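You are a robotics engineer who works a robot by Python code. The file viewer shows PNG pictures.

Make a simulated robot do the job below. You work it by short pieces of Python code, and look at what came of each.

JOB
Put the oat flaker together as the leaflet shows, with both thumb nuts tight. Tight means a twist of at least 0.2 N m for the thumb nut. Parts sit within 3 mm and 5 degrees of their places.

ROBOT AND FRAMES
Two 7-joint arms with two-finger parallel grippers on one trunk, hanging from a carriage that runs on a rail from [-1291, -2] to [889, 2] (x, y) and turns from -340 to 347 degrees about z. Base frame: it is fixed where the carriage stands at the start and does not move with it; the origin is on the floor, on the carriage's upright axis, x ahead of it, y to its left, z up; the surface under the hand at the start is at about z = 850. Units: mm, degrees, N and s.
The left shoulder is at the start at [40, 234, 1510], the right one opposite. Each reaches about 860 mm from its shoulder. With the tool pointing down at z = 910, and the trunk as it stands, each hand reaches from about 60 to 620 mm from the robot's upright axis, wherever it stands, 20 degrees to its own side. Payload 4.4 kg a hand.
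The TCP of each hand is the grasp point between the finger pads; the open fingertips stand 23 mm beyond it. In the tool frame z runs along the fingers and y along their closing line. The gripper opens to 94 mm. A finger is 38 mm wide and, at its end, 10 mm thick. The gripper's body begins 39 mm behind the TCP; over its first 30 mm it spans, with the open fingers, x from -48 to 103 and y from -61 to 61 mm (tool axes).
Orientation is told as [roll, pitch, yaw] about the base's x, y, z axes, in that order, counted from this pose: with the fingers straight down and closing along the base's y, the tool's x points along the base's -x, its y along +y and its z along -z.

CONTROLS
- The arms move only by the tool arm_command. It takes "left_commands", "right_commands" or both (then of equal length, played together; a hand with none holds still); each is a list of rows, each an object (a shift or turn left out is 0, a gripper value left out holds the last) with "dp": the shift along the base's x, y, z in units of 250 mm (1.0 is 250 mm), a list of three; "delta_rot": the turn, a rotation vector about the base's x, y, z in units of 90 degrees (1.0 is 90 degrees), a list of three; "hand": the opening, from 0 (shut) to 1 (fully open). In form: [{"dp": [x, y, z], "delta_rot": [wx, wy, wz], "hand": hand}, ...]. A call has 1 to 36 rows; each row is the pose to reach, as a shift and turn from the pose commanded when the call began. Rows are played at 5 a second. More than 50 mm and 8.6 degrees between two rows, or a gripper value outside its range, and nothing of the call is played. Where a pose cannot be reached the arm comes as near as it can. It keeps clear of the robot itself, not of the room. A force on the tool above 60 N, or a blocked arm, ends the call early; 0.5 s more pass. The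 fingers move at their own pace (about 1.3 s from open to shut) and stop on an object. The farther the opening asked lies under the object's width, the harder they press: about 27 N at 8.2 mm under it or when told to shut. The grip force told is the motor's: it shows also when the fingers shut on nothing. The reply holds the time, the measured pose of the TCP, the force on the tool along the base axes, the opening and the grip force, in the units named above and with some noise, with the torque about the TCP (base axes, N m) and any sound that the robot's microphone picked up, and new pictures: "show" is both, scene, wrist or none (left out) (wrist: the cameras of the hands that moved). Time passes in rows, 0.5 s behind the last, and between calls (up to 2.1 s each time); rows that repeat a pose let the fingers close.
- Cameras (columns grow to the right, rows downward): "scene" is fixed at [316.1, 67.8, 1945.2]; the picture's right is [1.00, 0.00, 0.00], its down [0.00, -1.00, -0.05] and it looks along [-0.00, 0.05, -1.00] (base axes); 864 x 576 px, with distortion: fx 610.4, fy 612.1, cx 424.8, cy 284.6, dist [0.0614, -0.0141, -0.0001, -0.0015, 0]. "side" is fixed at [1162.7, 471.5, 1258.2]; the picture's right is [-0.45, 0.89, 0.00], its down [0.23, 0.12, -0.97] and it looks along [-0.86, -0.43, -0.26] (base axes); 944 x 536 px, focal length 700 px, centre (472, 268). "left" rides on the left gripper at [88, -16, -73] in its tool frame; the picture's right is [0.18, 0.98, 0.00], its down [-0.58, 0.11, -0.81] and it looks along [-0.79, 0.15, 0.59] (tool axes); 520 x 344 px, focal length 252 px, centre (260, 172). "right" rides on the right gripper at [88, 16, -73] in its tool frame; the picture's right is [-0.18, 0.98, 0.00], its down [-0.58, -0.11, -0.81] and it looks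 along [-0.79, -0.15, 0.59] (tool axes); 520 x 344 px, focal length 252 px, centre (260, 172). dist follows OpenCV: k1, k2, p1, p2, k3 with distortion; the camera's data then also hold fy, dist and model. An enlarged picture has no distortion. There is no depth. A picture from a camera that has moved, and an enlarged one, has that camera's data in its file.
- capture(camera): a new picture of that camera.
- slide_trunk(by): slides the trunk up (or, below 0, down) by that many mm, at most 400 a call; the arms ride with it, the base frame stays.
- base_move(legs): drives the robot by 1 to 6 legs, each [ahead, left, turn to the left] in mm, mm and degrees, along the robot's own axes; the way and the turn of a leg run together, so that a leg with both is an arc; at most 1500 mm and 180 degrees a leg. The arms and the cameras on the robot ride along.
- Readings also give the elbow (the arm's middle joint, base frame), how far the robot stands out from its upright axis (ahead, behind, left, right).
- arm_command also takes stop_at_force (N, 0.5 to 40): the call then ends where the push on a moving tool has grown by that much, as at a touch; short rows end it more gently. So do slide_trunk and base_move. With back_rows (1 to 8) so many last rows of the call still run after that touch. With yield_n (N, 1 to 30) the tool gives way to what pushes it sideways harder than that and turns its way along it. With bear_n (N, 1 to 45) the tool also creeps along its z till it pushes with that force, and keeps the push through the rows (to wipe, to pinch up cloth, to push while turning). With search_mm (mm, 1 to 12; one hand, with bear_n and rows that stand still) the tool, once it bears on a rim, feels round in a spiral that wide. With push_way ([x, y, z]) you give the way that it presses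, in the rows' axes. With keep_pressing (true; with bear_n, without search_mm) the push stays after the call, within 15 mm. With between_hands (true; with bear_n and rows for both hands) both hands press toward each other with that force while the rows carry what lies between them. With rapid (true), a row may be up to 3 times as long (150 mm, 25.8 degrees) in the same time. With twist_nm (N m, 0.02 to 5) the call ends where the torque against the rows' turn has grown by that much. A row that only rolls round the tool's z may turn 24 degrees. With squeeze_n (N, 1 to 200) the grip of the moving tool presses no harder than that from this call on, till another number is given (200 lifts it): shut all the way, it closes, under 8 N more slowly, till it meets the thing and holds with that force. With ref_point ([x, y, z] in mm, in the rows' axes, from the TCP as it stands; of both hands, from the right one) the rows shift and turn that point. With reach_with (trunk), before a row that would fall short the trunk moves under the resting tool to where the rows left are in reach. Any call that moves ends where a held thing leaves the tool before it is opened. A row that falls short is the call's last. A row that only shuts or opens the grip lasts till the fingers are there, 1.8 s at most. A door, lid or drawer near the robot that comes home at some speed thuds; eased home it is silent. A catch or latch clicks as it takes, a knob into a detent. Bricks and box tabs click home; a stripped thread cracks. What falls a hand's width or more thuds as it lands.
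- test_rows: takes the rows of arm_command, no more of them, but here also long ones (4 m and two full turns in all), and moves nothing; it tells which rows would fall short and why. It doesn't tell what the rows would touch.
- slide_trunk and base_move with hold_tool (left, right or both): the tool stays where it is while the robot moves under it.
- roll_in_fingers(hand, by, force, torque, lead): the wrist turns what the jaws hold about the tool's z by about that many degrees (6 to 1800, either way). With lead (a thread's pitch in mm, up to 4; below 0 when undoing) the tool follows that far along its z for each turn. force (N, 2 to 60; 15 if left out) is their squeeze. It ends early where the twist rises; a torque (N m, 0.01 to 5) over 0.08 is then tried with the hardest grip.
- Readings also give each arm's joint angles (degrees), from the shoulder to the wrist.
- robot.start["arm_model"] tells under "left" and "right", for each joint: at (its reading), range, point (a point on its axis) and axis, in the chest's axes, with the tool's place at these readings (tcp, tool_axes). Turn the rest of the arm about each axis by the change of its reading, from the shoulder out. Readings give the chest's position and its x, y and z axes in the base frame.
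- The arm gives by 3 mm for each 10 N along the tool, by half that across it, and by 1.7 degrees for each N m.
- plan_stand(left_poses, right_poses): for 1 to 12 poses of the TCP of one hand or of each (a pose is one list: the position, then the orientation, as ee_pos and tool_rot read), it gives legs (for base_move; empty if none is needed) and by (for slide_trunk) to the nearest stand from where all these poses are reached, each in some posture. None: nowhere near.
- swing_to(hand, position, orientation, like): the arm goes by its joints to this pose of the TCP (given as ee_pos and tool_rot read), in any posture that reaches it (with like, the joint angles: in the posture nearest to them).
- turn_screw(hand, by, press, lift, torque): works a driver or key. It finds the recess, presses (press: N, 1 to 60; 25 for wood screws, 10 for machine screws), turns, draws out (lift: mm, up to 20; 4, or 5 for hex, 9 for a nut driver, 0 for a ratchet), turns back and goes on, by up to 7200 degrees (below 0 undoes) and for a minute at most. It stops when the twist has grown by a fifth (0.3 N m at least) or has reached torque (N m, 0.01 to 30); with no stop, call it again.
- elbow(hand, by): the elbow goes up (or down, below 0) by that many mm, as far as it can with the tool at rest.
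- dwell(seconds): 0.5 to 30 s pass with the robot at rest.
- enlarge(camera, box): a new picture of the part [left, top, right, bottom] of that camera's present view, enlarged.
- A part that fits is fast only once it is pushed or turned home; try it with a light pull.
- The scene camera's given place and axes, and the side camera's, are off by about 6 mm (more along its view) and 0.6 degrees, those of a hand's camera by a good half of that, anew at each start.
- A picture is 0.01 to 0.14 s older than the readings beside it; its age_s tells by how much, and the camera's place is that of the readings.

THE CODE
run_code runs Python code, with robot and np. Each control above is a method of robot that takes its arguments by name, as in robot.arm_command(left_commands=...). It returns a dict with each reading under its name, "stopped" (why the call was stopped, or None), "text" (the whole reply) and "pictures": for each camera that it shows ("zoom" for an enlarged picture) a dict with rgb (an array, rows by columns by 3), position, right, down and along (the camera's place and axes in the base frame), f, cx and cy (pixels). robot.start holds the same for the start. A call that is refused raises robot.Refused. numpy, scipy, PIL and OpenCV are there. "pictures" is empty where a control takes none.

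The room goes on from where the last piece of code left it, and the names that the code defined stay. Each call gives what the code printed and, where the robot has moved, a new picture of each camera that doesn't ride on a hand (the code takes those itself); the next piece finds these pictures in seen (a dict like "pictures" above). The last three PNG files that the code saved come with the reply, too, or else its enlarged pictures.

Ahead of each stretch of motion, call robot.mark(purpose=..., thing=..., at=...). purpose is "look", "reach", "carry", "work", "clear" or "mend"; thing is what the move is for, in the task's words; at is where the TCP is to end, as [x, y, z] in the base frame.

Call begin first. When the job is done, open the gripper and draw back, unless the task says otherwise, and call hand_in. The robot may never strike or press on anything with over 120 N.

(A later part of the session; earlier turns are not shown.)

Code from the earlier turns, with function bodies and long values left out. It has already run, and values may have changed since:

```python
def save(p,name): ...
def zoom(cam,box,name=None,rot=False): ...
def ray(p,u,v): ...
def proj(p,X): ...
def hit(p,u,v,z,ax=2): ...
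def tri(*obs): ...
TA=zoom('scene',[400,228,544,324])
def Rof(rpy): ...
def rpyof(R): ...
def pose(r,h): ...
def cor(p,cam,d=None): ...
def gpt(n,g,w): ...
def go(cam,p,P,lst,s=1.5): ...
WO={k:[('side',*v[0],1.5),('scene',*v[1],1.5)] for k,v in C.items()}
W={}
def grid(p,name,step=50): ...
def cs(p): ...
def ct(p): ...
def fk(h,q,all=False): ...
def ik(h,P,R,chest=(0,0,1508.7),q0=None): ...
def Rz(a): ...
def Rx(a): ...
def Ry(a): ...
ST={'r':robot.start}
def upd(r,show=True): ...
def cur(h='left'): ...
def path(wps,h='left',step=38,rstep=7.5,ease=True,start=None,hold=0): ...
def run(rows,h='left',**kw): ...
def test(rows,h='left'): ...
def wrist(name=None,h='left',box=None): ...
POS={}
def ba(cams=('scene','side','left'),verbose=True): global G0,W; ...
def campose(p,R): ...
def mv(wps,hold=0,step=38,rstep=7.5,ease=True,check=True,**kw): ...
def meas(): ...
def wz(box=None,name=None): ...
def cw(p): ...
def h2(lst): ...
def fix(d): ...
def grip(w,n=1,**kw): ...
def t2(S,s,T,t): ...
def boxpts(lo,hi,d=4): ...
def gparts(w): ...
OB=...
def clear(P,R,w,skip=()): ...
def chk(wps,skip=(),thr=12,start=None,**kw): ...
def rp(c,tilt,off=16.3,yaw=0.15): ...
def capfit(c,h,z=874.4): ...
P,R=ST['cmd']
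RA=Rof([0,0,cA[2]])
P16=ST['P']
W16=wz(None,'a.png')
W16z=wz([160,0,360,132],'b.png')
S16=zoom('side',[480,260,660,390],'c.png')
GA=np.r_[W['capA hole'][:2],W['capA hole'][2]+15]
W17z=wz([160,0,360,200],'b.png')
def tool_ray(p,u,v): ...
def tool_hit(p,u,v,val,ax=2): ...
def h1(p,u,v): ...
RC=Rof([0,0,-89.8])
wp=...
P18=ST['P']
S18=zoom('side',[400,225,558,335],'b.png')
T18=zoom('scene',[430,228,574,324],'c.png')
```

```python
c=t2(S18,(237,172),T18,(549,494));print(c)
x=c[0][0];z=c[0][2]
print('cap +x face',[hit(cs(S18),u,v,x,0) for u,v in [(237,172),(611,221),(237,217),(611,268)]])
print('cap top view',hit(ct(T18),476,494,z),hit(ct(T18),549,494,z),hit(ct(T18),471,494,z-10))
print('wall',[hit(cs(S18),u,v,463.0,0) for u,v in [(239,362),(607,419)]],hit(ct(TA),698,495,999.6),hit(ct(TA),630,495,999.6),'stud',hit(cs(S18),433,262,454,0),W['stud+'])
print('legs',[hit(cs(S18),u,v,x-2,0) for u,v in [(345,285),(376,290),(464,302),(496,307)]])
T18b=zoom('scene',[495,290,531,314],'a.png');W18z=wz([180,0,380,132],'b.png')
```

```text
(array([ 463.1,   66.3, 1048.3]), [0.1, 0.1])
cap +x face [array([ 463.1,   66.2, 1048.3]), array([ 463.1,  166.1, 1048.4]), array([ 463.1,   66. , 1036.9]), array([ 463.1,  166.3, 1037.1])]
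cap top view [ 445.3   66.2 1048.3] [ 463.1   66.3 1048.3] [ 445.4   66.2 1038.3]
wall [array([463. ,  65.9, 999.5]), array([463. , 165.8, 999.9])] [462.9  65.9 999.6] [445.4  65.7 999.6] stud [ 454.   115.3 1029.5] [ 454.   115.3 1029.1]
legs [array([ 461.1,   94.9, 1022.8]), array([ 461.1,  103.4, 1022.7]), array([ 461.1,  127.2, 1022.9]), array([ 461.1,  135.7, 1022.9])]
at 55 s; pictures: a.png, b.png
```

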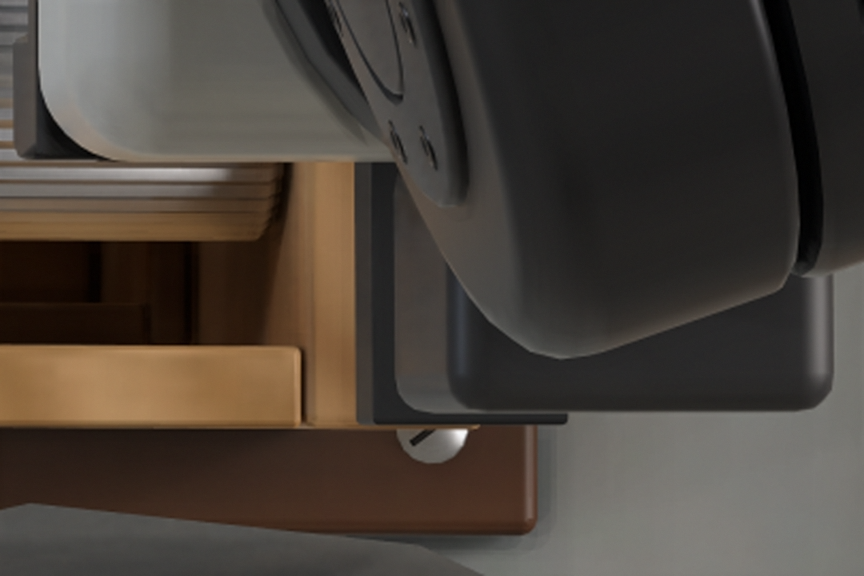

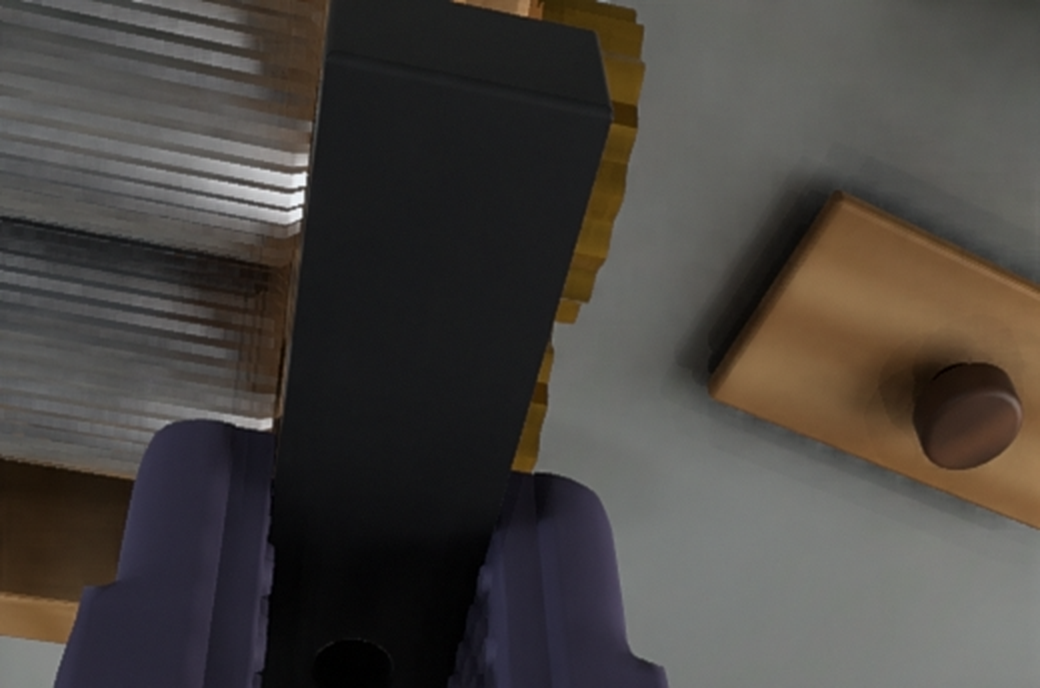

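```python
P,R=ST['cmd'];R2=Rz(-.2)@R
r=mv([(P+[0,-.3,-5],R2,None),(P+[0,-.3,-20],R2,None),(P+[0,-.3,-40.5],R2,None)],step=7,stop_at_force=6)
P19=ST['P'];S19=zoom('side',[400,245,558,355],'b.png');print(P19[0]-P18[0])
```

```text
t 57.1 stop stopped in row 8 (left hand): the force on the tool changed by as much as was asked; the commanded pose now lies on the row's line, as far along as the tool got | L [455.0, 115.2, 1027.0] [-0.1, -0.1, -90.0] F [0.8, -0.9, 0.6] T [-0.04, 0.0, -0.01] w 16.8 27.5 q [31.3, 32.4, -72.9, 107.5, 39.4, -86.8, -21.3] chest [99.3, -0.4, 1508.8]
["left joints allow a turn about the tool's z of: [190.0, -240.0]", "stopped in row 8 (left hand): the force on the tool changed by as much as was asked; the commanded pose now lies on the row's line, as far along as the tool got"]
  meas [ 454.2  115.2 1026.6]
[  0.9   0.9 -36.7]
at 57 s; pictures: scene, side, b.png
```

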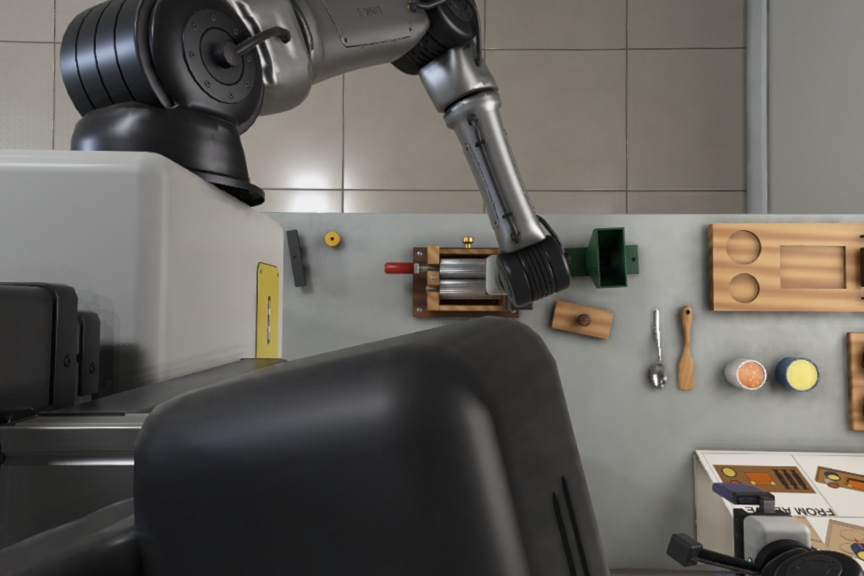

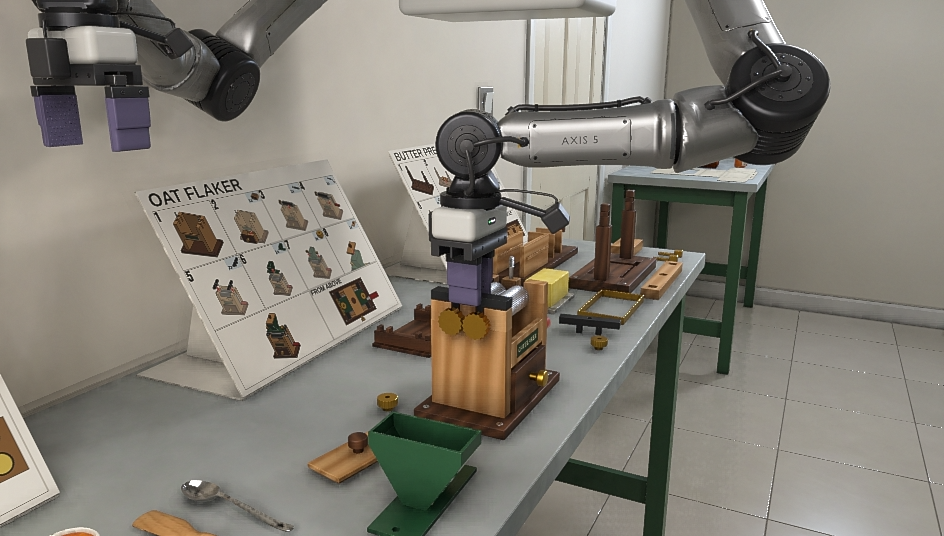

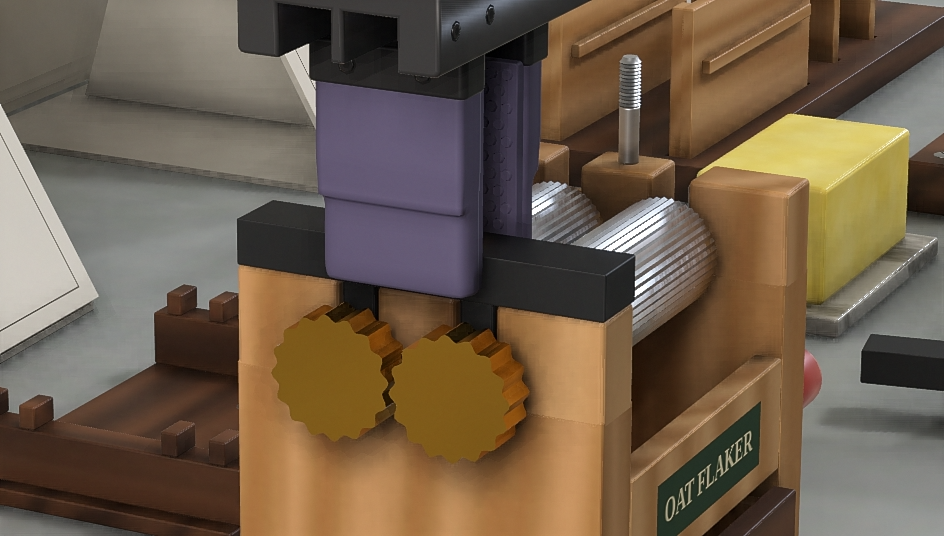

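```python
P,R=ST['cmd'];ST['held']=0;del OB['capA'];OB['cap+']=([445.3,66,999],[463.2,166,1011.5])
robot.mark(purpose='clear',thing='bearing cap',at=(P+[0,0,45]).tolist())
r=grip(30)
cB=capfit([(47,92),(98,415),(156,406),(104,83)],(101,248),W['capB hole'][2]);print(cB,W['capB hole'])
RB=Rof([0,0,cB[2]]);GB=np.r_[cB[1][:2],W['capB hole'][2]+15.2]
wp=[(P+[-3,0,42],R,30),([340,130,1085],Rof([0,0,-87]),None),([170,150,1040],Rof([0,0,-82]),None),([97,154.5,975],RB,None),(GB+[0,0,42],RB,30)]
chk(wp,thr=10,step=45)
robot.mark(purpose='reach',thing='second bearing cap',at=GB.tolist())
r=mv(wp,step=45,rstep=8)
P20=ST['P'];W20=wz(None,'a.png');W20z=wz([160,0,360,132],'b.png');S20=zoom('side',[510,240,680,360],'c.png')
```

```text
t 57.8 stop None | L [455.4, 116.4, 1027.3] [-0.1, -0.1, -90.0] F [-0.6, 0.2, 0.7] T [0.0, 0.0, -0.01] w 29.6 0.1 q [31.3, 32.5, -72.8, 107.5, 39.4, -86.8, -21.4] chest [99.3, -0.4, 1508.9]
["left joints allow a turn about the tool's z of: [190.0, -240.0]"]
(array([ 94.4, 154.6, 875.1]), array([ 94.3, 154.8, 875.1]), np.float64(-80.07224382884252), np.float64(99.86561672718787), np.float64(17.569720700944817)) [ 94.3 154.7 875.1]
checked 14
t 61.1 stop None | L [94.1, 155.5, 930.7] [0.3, 0.1, -80.1] F [0.5, -0.2, 0.4] T [0.02, -0.03, -0.01] w 29.6 0.0 q [-3.9, 41.6, -92.8, 115.7, -6.2, -74.6, 13.6] chest [99.3, -0.5, 1509.1]
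["left joints allow a turn about the tool's z of: [230.0, -250.0]"]
  rows 14 meas-cmd [-0.8  0.2 -2.3] [ 0.2 -0.3 -0. ]
at 61 s; pictures: scene, side, a.png, b.png, c.png
```

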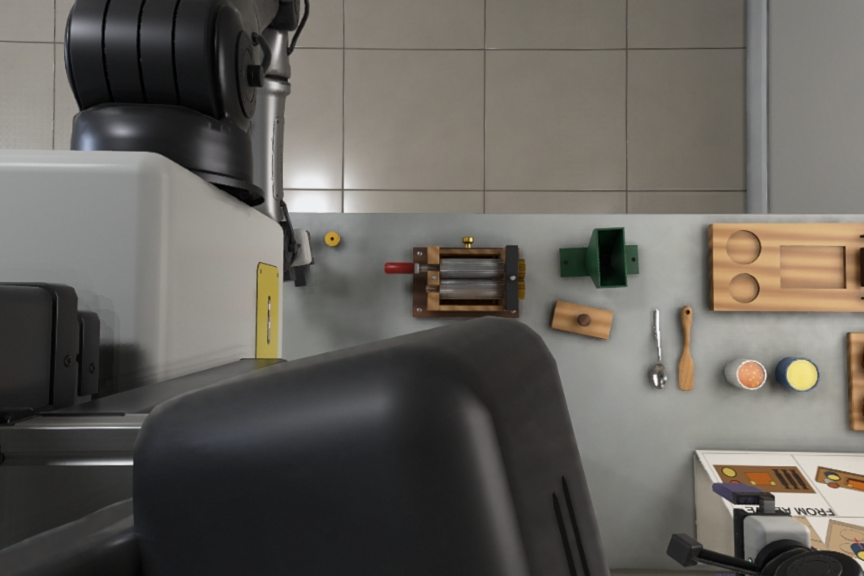

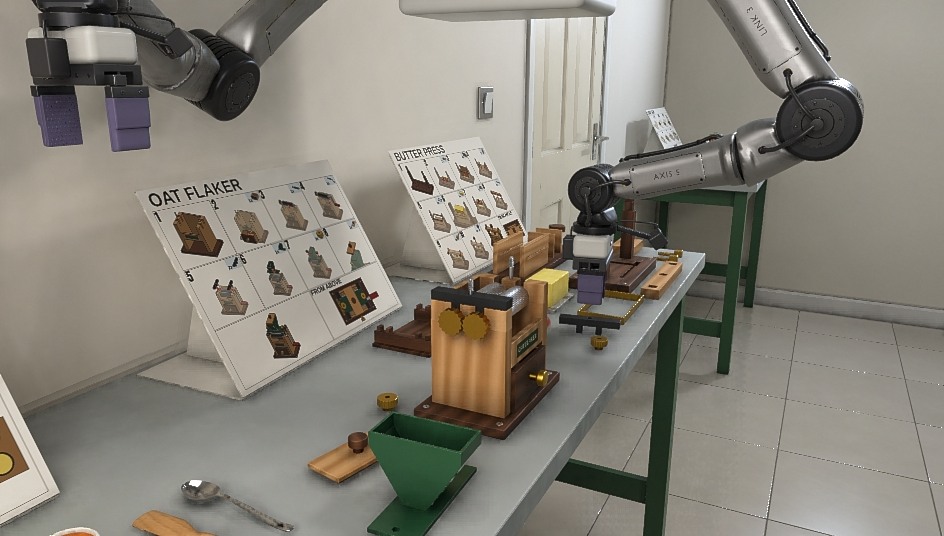

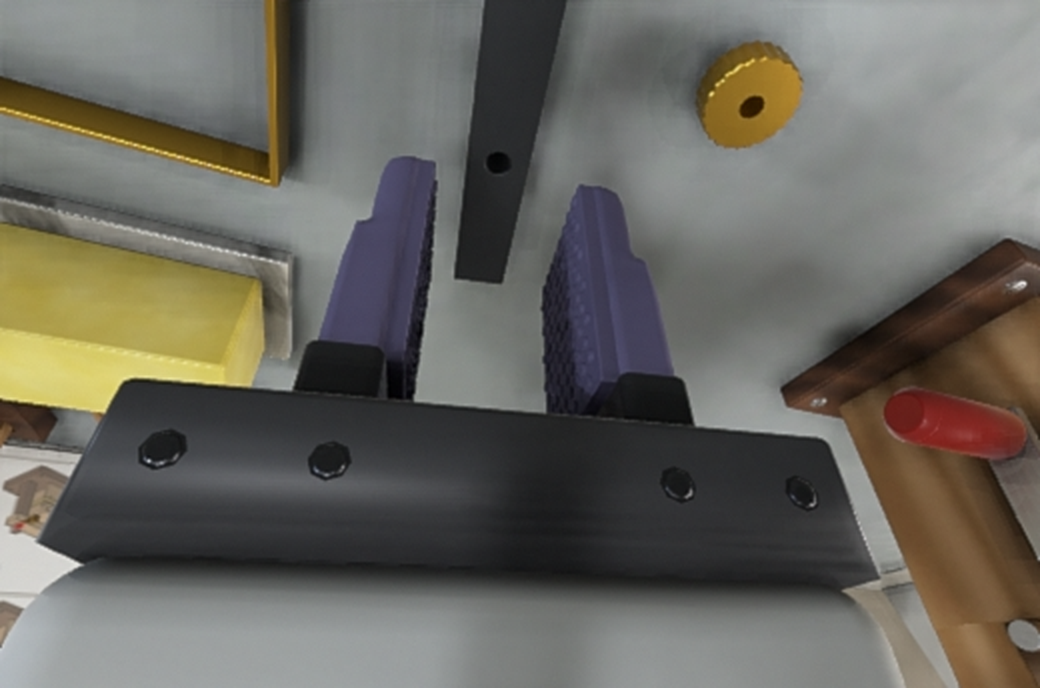

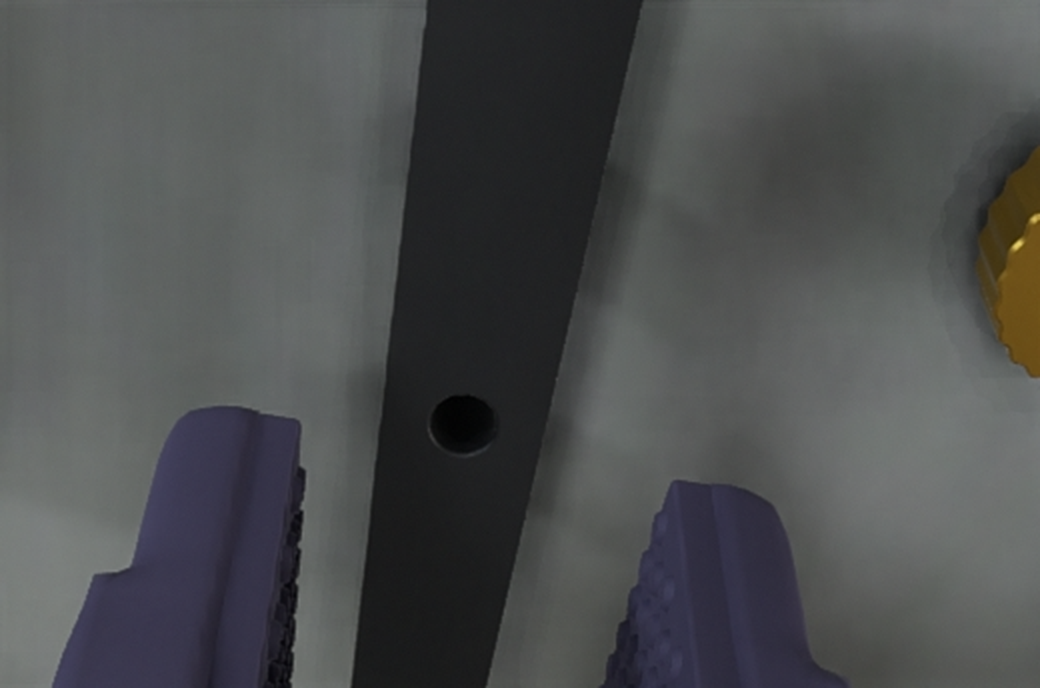

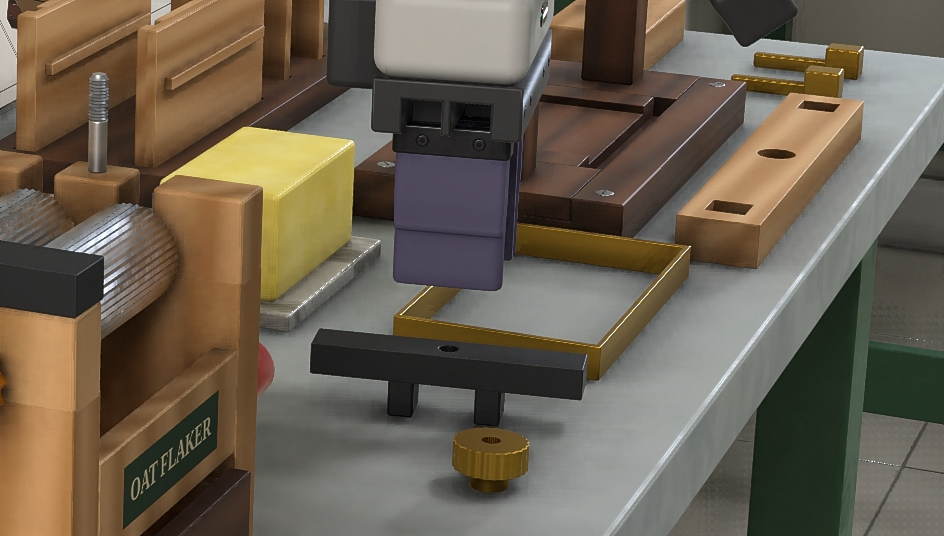

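```python
WO['capB hole']+=[('left',W20z,463/2,426/2,1),('side',S20,448,348,1)];WO['nutB']+=[('left',W20,751/2,106/2,.5),('side',S20,491,440,1)]
WO['scr--'].append(('left',W20,819/2,402/2,.7));WO['scr-+'].append(('left',W20,1016/2,286/2,.7))
go('side',S20,P20,[(('kn',-1,1),422,140),(('kn',1,1),478,144)],1.2)
ba(verbose=False);print(P20[0]+POS[id(P20)],W['capB hole'],W['stud+'],W['stud-'],W['nutA'],W['nutB'])
ST['cmd']=(P20[0]+POS[id(P20)],P20[1])
GB=W['capB hole']+[0,0,14.8]
r=mv([(GB,RB,28)],step=25)
r=grip(0)
assert 15<r['left_gripper_width']<19
P21=ST['P'];W21z=wz([160,0,360,200],'a.png')
ST['held']=17
sm=W['stud-']
wp=[(GB+[2,0,60],RB,None),([200,140,1050],Rof([0,0,-85]),None),([318,117,1090],RC,None),([sm[0],sm[1],1062],RC,None)]
chk(wp,skip=('capB',),thr=10)
robot.mark(purpose='carry',thing='second bearing cap',at=[sm[0],sm[1],1026])
r=mv(wp,step=45,rstep=8)
P22=ST['P'];S22=zoom('side',[440,205,598,315],'b.png');T22=zoom('scene',[380,228,524,324],'c.png')
```

```text
side ('tip', -1, -1) [ 5.6 -0.5]
cost 31.9 327
scene [7.42, 1.07, -0.12, -0.43, -0.15, -0.38]
side [0.95, 0.91, -0.81, -0.14, 0.04, -0.17]
left [5.17, 2.04, 3.81, -0.08, 0.06, 0.11]
[ 94.1 154.9 929.9] [ 94.  154.4 875.6] [ 453.8  115.4 1029.2] [ 333.8  114.7 1029.3] [481.4  11.1 866.7] [155.9 189.9 866.6]
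t 62.4 stop None | L [93.5, 155.7, 892.0] [-0.1, -0.2, -79.6] F [0.6, -0.5, 0.5] T [-0.02, 0.02, -0.01] w 27.9 0.1 q [-3.0, 39.2, -93.4, 107.7, -5.3, -68.4, 14.9] chest [99.3, -0.5, 1509.0]
["left joints allow a turn about the tool's z of: [230.0, -250.0]"]
  rows 4 meas-cmd [-1.   0.8  1.1] [-0.2  0.1  0.5]
t 63.4 stop None | L [93.4, 155.7, 892.1] [-0.2, -0.3, -80.1] F [-0.5, -0.4, 0.0] T [0.02, 0.02, 0.0] w 16.9 27.1 q [-2.9, 39.2, -93.6, 107.7, -5.3, -68.4, 14.5] chest [99.2, -0.4, 1509.0]
["left joints allow a turn about the tool's z of: [230.0, -250.0]"]
checked 12
t 66.0 stop None | L [333.9, 116.4, 1065.1] [-0.3, 0.0, -89.5] F [0.0, -0.8, -0.8] T [-0.03, 0.0, -0.02] w 16.9 27.2 q [22.6, 37.1, -76.4, 128.2, 30.8, -95.7, -8.5] chest [99.2, -0.4, 1509.4]
["left joints allow a turn about the tool's z of: [210.0, -230.0]"]
  rows 11 meas-cmd [-0.6  1.4  2. ] [-0.   0.3  0.3]
at 66 s; pictures: scene, side, a.png, b.png, c.png
```

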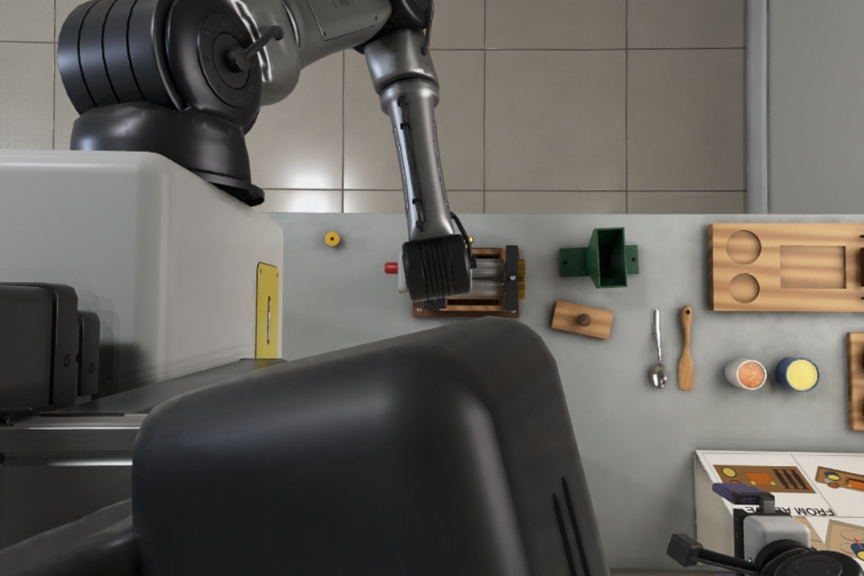

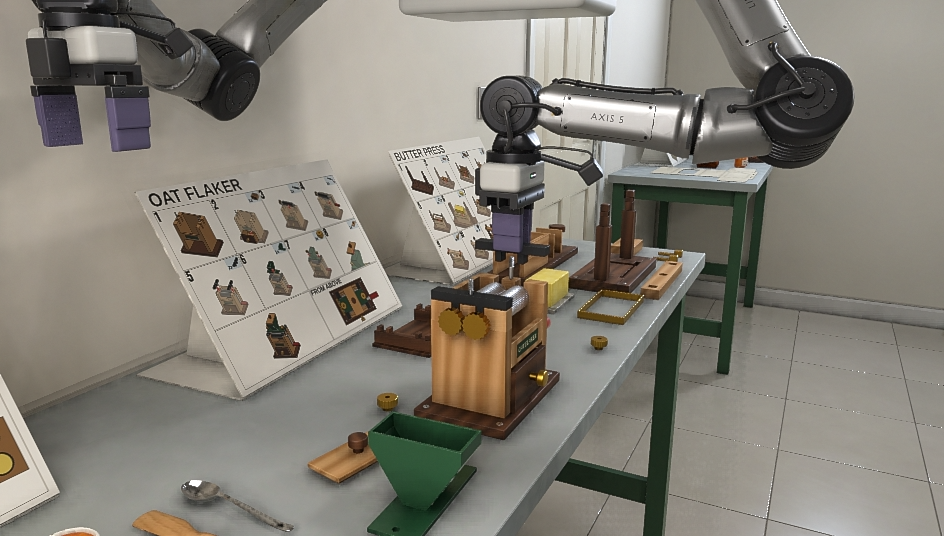

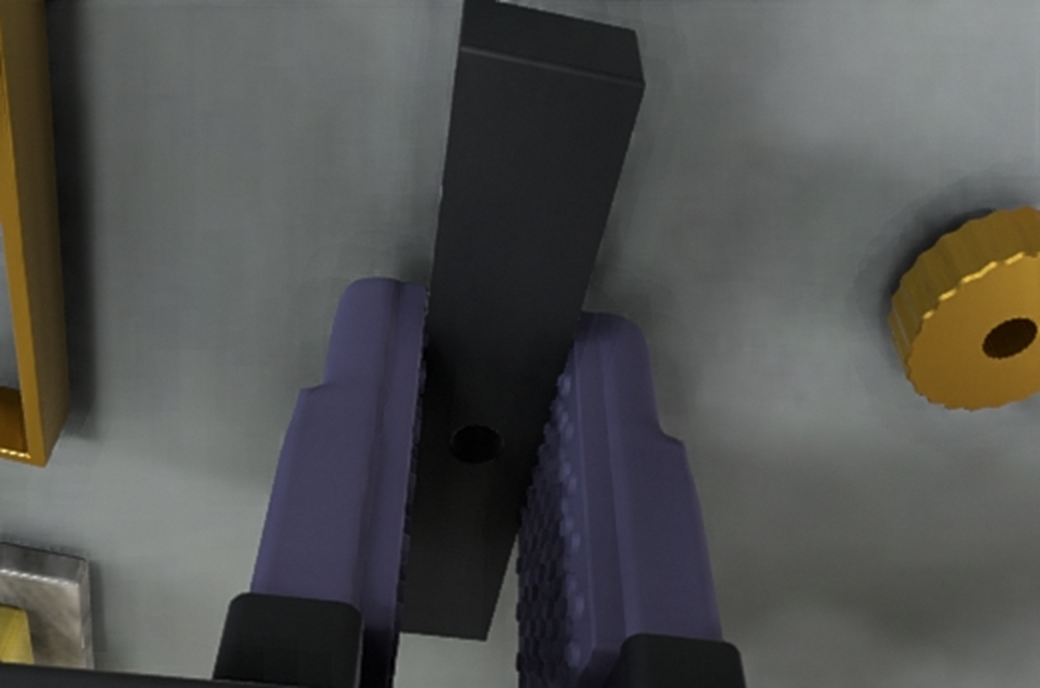

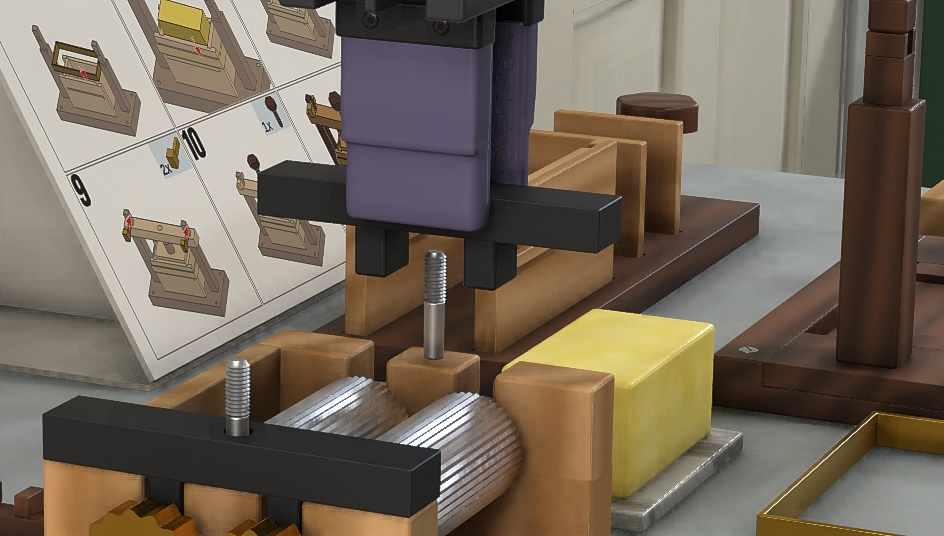

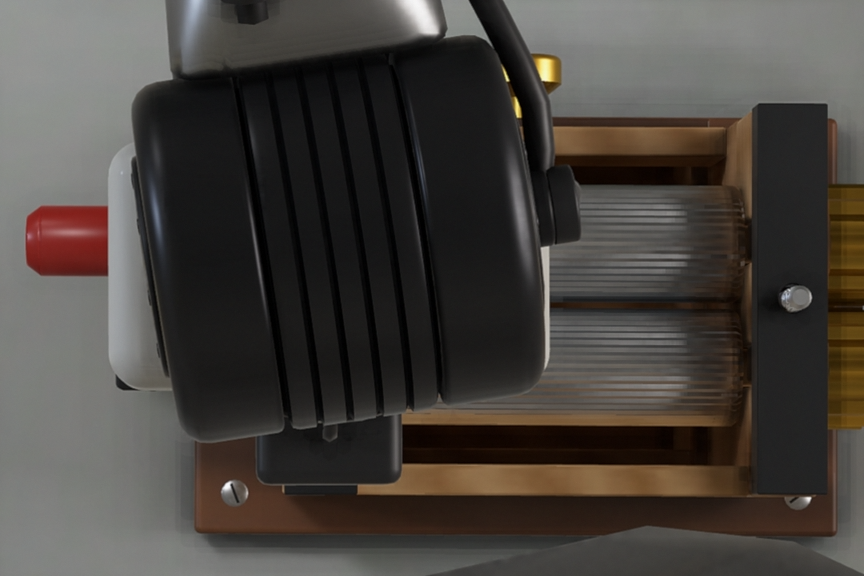

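```python
c=t2(S22,(258,174),T22,(357.5,494));print(c)
x=c[0][0];z=c[0][2]
print('cap +x face',[hit(cs(S22),u,v,x,0) for u,v in [(258,174),(599,210),(258,217),(599,253)]])
print('cap top view',hit(ct(T22),284,493,z),hit(ct(T22),357.5,494,z))
print('wall',hit(ct(TA),163,493,999.6),hit(ct(TA),233,493,999.6),hit(cs(S22),592,388,343,0),'stud',hit(cs(S22),435,252,333.8,0),W['stud-'])
print('legs',[hit(cs(S22),u,v,x-2,0) for u,v in [(356,273),(386,277),(464,286),(495,289)]])
print('in hand',tool_hit(W21z,476/2,444/2,16.5),tool_hit(W21z,461/2,48/2,16.5),tool_hit(W21z,644/2,85/2,16.5),tool_hit(W21z,486/2,639/2,16.5))
print('cap+',[hit(ct(T22),u,v,1011.2) for u,v in [(757,104),(828,104),(828,494),(757,494)]])
```

```text
(array([ 343. ,   65.4, 1047.9]), [0.1, 0.1])
cap +x face [array([ 343. ,   65.5, 1047.9]), array([ 343. ,  165.4, 1048.8]), array([ 343. ,   65.6, 1035.7]), array([ 343. ,  165.8, 1037.2])]
cap top view [ 325.1   65.4 1047.9] [ 343.1   65.3 1047.9]
wall [324.9  65.3 999.6] [343.   65.5 999.6] [ 343.  165. 1000.] stud [ 333.8  114.9 1029.4] [ 333.8  114.7 1029.3]
legs [array([ 341. ,   94.6, 1022.8]), array([ 341. ,  103.6, 1022.7]), array([ 341. ,  126.7, 1023. ]), array([ 341. ,  135.7, 1023.2])]
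in hand [-1.  -0.3 16.5] [49.1 -9.  16.5] [49.1  8.8 16.5] [-50.2   8.7  16.5]
cap+ [array([ 445.3,  165.6, 1011.2]), array([ 463.4,  165.8, 1011.2]), array([ 463.6,   66.1, 1011.2]), array([ 445.5,   66. , 1011.2])]
at 66 s; pictures: none, as the robot has not moved
```

```python
P,R=ST['cmd'];R2=Rx(-.3)@R
r=mv([(P+[0,-.1,-5],R2,None),(P+[0,-.1,-20],R2,None),(P+[0,-.1,-40],R2,None)],step=7,stop_at_force=6)
P23=ST['P'];S23=zoom('side',[440,225,598,335],'b.png');print(P23[0]-P22[0])
TH=zoom('scene',[548,216,660,296],'a.png');SH=zoom('side',[355,405,495,536],'c.png')
```

```text
t 68.5 stop stopped in row 8 (left hand): the force on the tool changed by as much as was asked; the commanded pose now lies on the row's line, as far along as the tool got | L [334.8, 115.2, 1027.2] [-0.3, -0.1, -89.5] F [-1.0, 0.6, -0.2] T [-0.04, -0.01, 0.01] w 16.9 26.8 q [21.0, 36.5, -77.8, 122.5, 28.2, -90.3, -10.3] chest [99.3, -0.4, 1509.3]
["left joints allow a turn about the tool's z of: [210.0, -230.0]", "stopped in row 8 (left hand): the force on the tool changed by as much as was asked; the commanded pose now lies on the row's line, as far along as the tool got"]
  meas [ 333.5  115.1 1027.1]
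[  0.4  -1.1 -36.9]
at 69 s; pictures: scene, side, b.png, a.png, c.png
```

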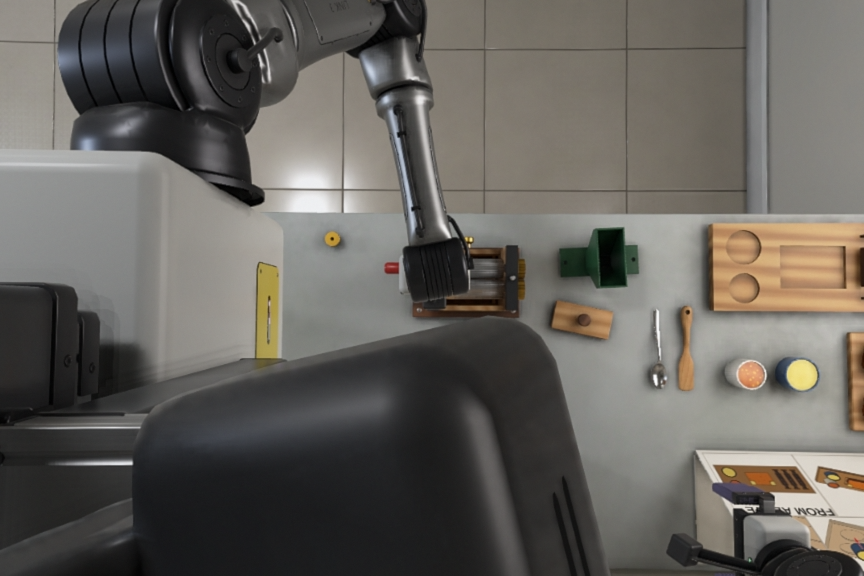

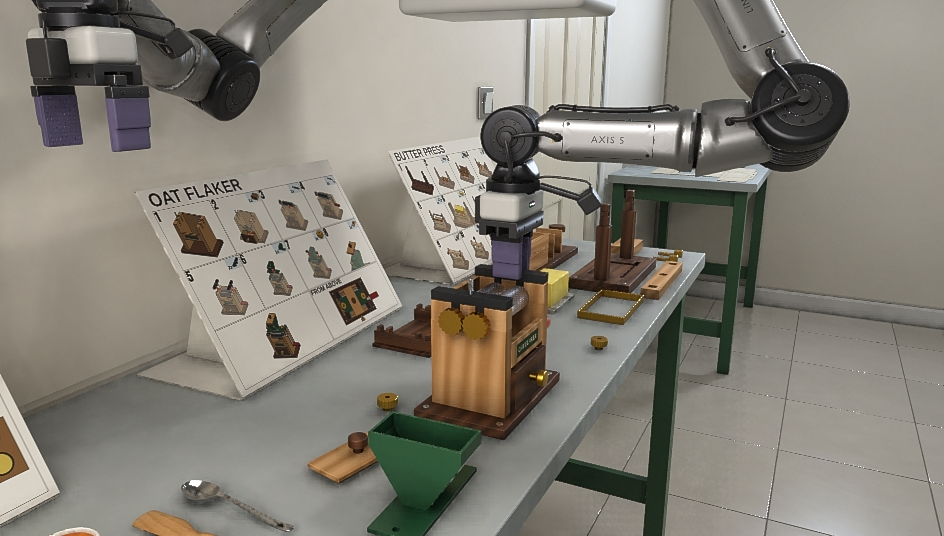

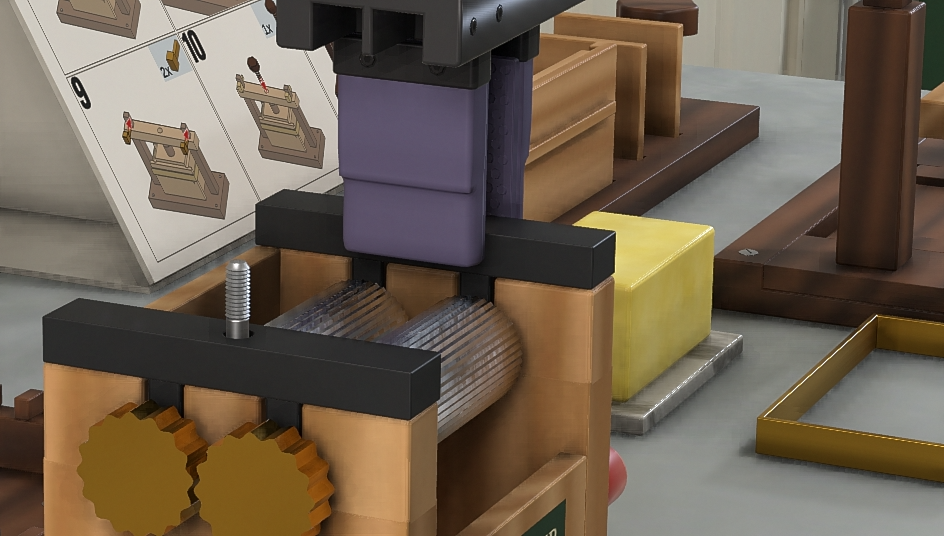

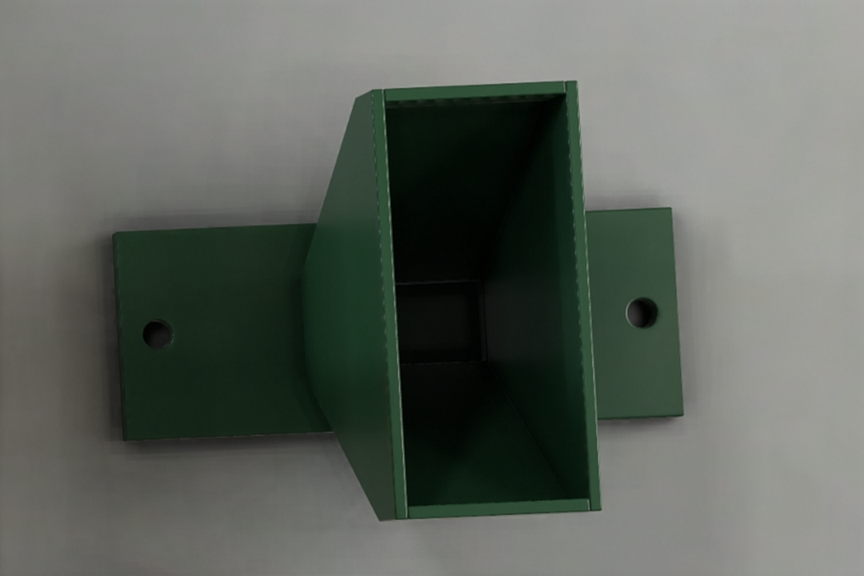

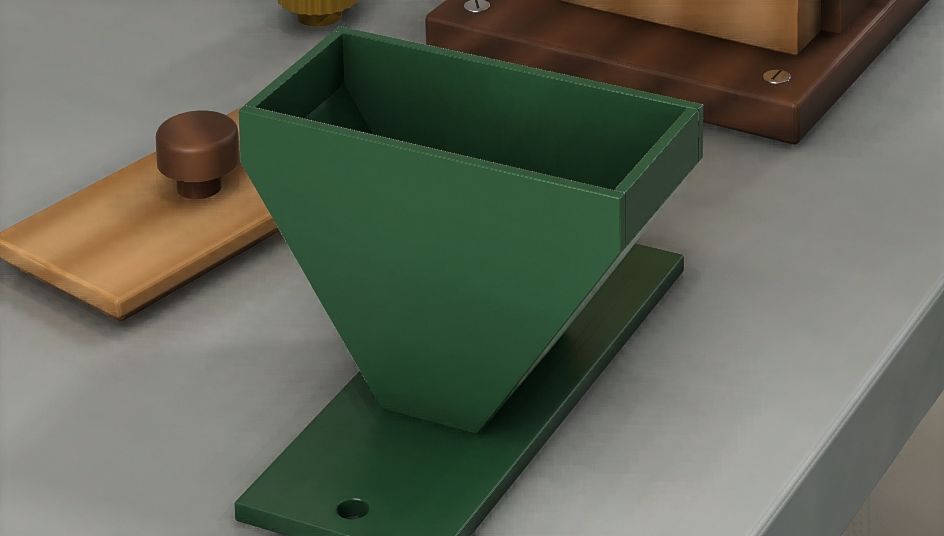

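```python
HT={'++':((619,197),(577,81)),'+-':((240,108),(601,510)),'-+':((703,104),(372,90)),'--':((339,26),(396,518)),'h+':((352,509),(642,313))}
hp={k:t2(SH,v[0],TH,v[1]) for k,v in HT.items()};print(hp)
zp=hp['h+'][0][2];hm=hit(ct(TH),158,334,zp);print('h-',hm,'plate',[hit(ct(TH),u,v,zp) for u,v in [(114,233),(672,208),(683,415),(125,440)]])
print('foot',hit(cs(SH),383,409,zp),hit(cs(SH),478,432,zp),'plate edge',hit(cs(SH),235,503,zp),hit(cs(SH),235,519,hit(cs(SH),235,503,zp)[0],0))
top=np.mean([hp[k][0] for k in('++','+-','-+','--')],0);d=hp['h+'][0]-hm;yawH=np.degrees(np.arctan2(d[1],d[0]));print('top',top,'holes mid',(hm+hp['h+'][0])/2,yawH,np.linalg.norm(d))
P,R=ST['cmd'];ST['held']=0;del OB['capB'];OB['cap-']=([325,65,999],[343,166,1011.5])
robot.mark(purpose='clear',thing='second bearing cap',at=(P+[0,0,45]).tolist())
r=grip(30)
RH=Rof([0,0,-90+yawH]);GH=np.r_[(hm+hp['h+'][0])[:2]/2,top[2]-8]
wp=[(P+[3,0,45],R,34),([460,130,1085],Rof([0,0,-89]),55),([595,150,1040],RH,70),(GH+[0,0,50],RH,70)]
chk(wp,thr=10,step=45)
robot.mark(purpose='reach',thing='hopper',at=GH.tolist())
r=mv(wp,step=45,rstep=8)
P24=ST['P'];W24=wz(None,'a.png');S24=zoom('side',[330,330,530,536],'c.png')
```

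```text
{'++': (array([652.5, 205.9, 925.8]), [0.2, 0.2]), '+-': (array([657.4, 106.6, 925.9]), [0.1, 0.1]), '-+': (array([605. , 203.6, 925.6]), [0.1, 0.1]), '--': (array([610.3, 104.2, 925.7]), [0.3, 0.3]), 'h+': (array([691.3, 158.1, 854.4]), [0.3, 0.3])}
h- [571.6 152.2 854.4] plate [array([560.7, 177.2, 854.4]), array([698.7, 184.5, 854.4]), array([701.1, 133.2, 854.4]), array([563.4, 125.9, 854.4])]
foot [655.5 143.4 854.4] [653.2 168.3 854.4] plate edge [701.7 132.9 854.4] [701.7 132.7 850.2]
top [631.3 155.1 925.8] holes mid [631.5 155.1 854.4] 2.7906707935070147 119.938772879607
t 69.3 stop None | L [335.1, 115.3, 1026.3] [-0.3, -0.1, -89.5] F [-0.4, -0.3, -0.6] T [-0.03, 0.0, -0.01] w 30.3 0.1 q [21.0, 36.5, -77.7, 122.4, 28.4, -90.3, -10.4] chest [99.3, -0.4, 1509.3]
["left joints allow a turn about the tool's z of: [210.0, -230.0]"]
checked 12
t 72.2 stop None | L [633.5, 155.8, 969.0] [0.1, -0.3, -87.2] F [-0.2, 0.6, -0.5] T [-0.02, 0.04, -0.02] w 69.8 0.0 q [41.0, 20.1, -66.3, 63.7, 47.7, -72.8, -47.1] chest [99.2, -0.4, 1509.4]
["left joints allow a turn about the tool's z of: [130.0, -260.0]"]
  rows 12 meas-cmd [2.  0.6 0.3] [-0.3 -0.1  0. ]
at 72 s; pictures: scene, side, a.png, c.png
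```

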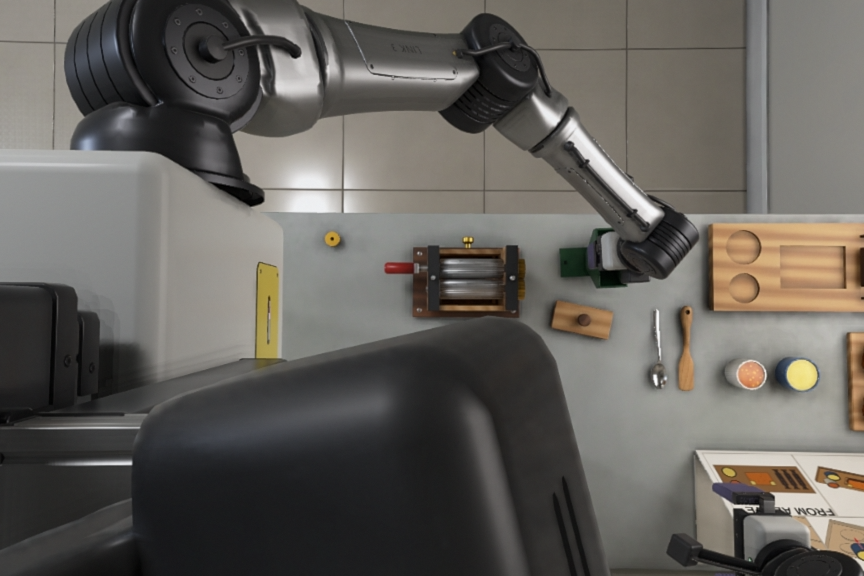

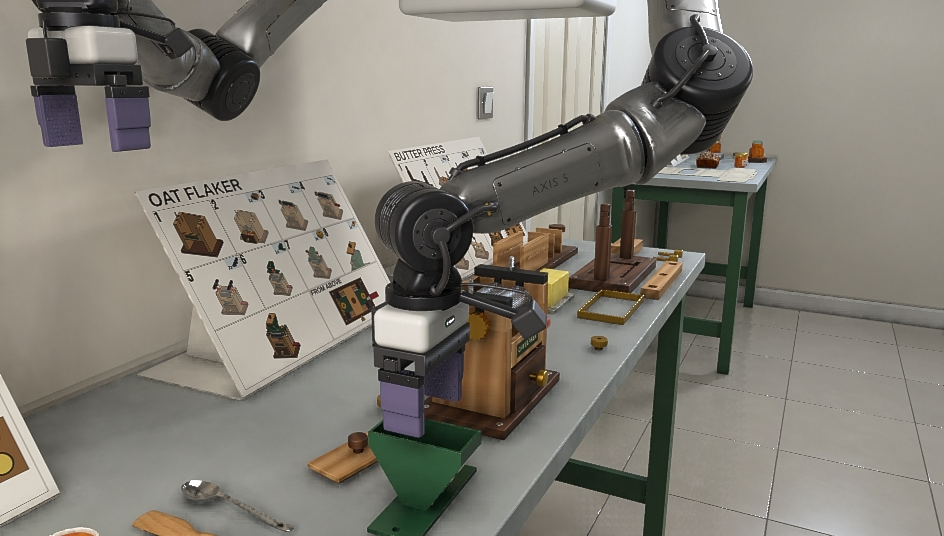

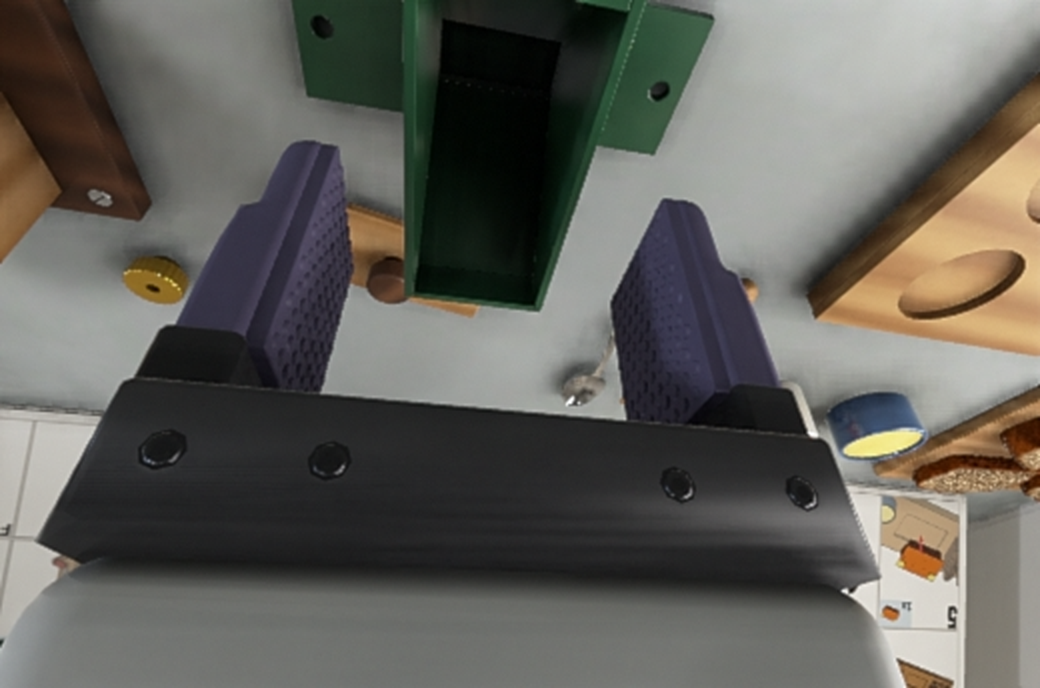

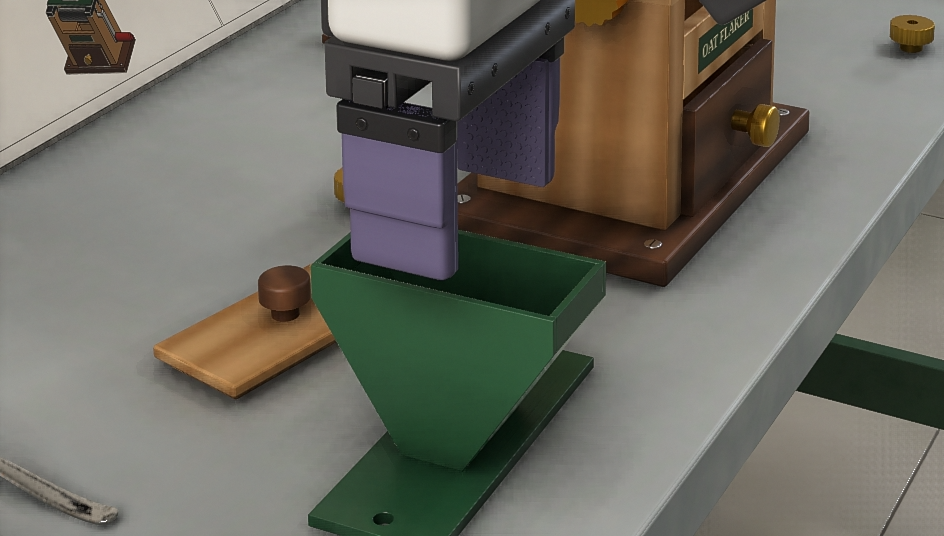

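```python
WO['hop hole-']+=[('left',W24,321/2,27/2,.5),('scene',TH,158,334,1.5)];WO['hop hole+']+=[('left',W24,658/2,91/2,.5),('scene',TH,642,313,1.5),('side',SH,352,509,1.5)]
WO['nutA'].append(('left',W24,153/2,288/2,.6));WO['scr+-'].append(('left',W24,100/2,198/2,.8))
go('side',S24,P24,[(('kn',-1,1),362,123),(('kn',1,1),413,134),(('rail',1,1,'b'),473,88),(('rail',1,1,'a'),494,70),(('rail',1,-1,'a'),549,29),(('rail',1,-1,'b'),567,12)],1.5)
ba(verbose=False);print(P24[0]+POS[id(P24)],W['hop hole-'],W['hop hole+'],W['stud+'],W['stud-'],W['nutA'])
ST['cmd']=(P24[0]+POS[id(P24)],P24[1])
d=W['hop hole+']-W['hop hole-'];yawH=np.degrees(np.arctan2(d[1],d[0]));RH=Rof([0,0,-90+yawH]);GH=np.r_[(W['hop hole+']+W['hop hole-'])[:2]/2,918]
r=mv([(GH,RH,60)],step=25)
r=grip(0)
P25=ST['P'];W25=wz(None,'a.png');W25z=wz([110,0,410,200],'b.png');S25=zoom('side',[330,360,530,536],'c.png')
```

```text
side ('tip', -1, -1) [ 5.7 -0.6]
cost 35.4 356
scene [7.13, 1.06, -0.14, -0.43, -0.14, -0.37]
side [0.8, 0.96, -0.85, -0.14, 0.04, -0.18]
left [5.19, 1.97, 3.82, -0.13, 0.05, 0.11]
[633.3 156.  968.5] [571.5 152.2 854.7] [691.4 158.1 854.6] [ 453.8  115.3 1029.2] [ 333.8  114.7 1029.3] [481.5  11.  866.7]
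t 73.8 stop None | L [630.6, 154.3, 917.7] [-0.1, 0.2, -87.0] F [0.5, 0.1, 0.7] T [0.0, 0.0, 0.0] w 64.4 0.1 q [39.6, 15.0, -66.8, 51.4, 46.6, -65.8, -51.4] chest [99.3, -0.4, 1509.3]
["left joints allow a turn about the tool's z of: [130.0, -260.0]"]
  rows 5 meas-cmd [-1.7 -1.4 -1.1] [0.2 0.1 0.2]
t 74.9 stop None | L [630.7, 154.1, 917.8] [-0.1, 0.1, -87.0] F [-0.8, 0.0, -0.3] T [-0.02, 0.1, 0.0] w 47.9 26.9 q [39.6, 15.0, -66.8, 51.4, 46.6, -65.8, -51.4] chest [99.2, -0.4, 1509.4]
["left joints allow a turn about the tool's z of: [130.0, -260.0]"]
at 75 s; pictures: scene, side, a.png, b.png, c.png
```

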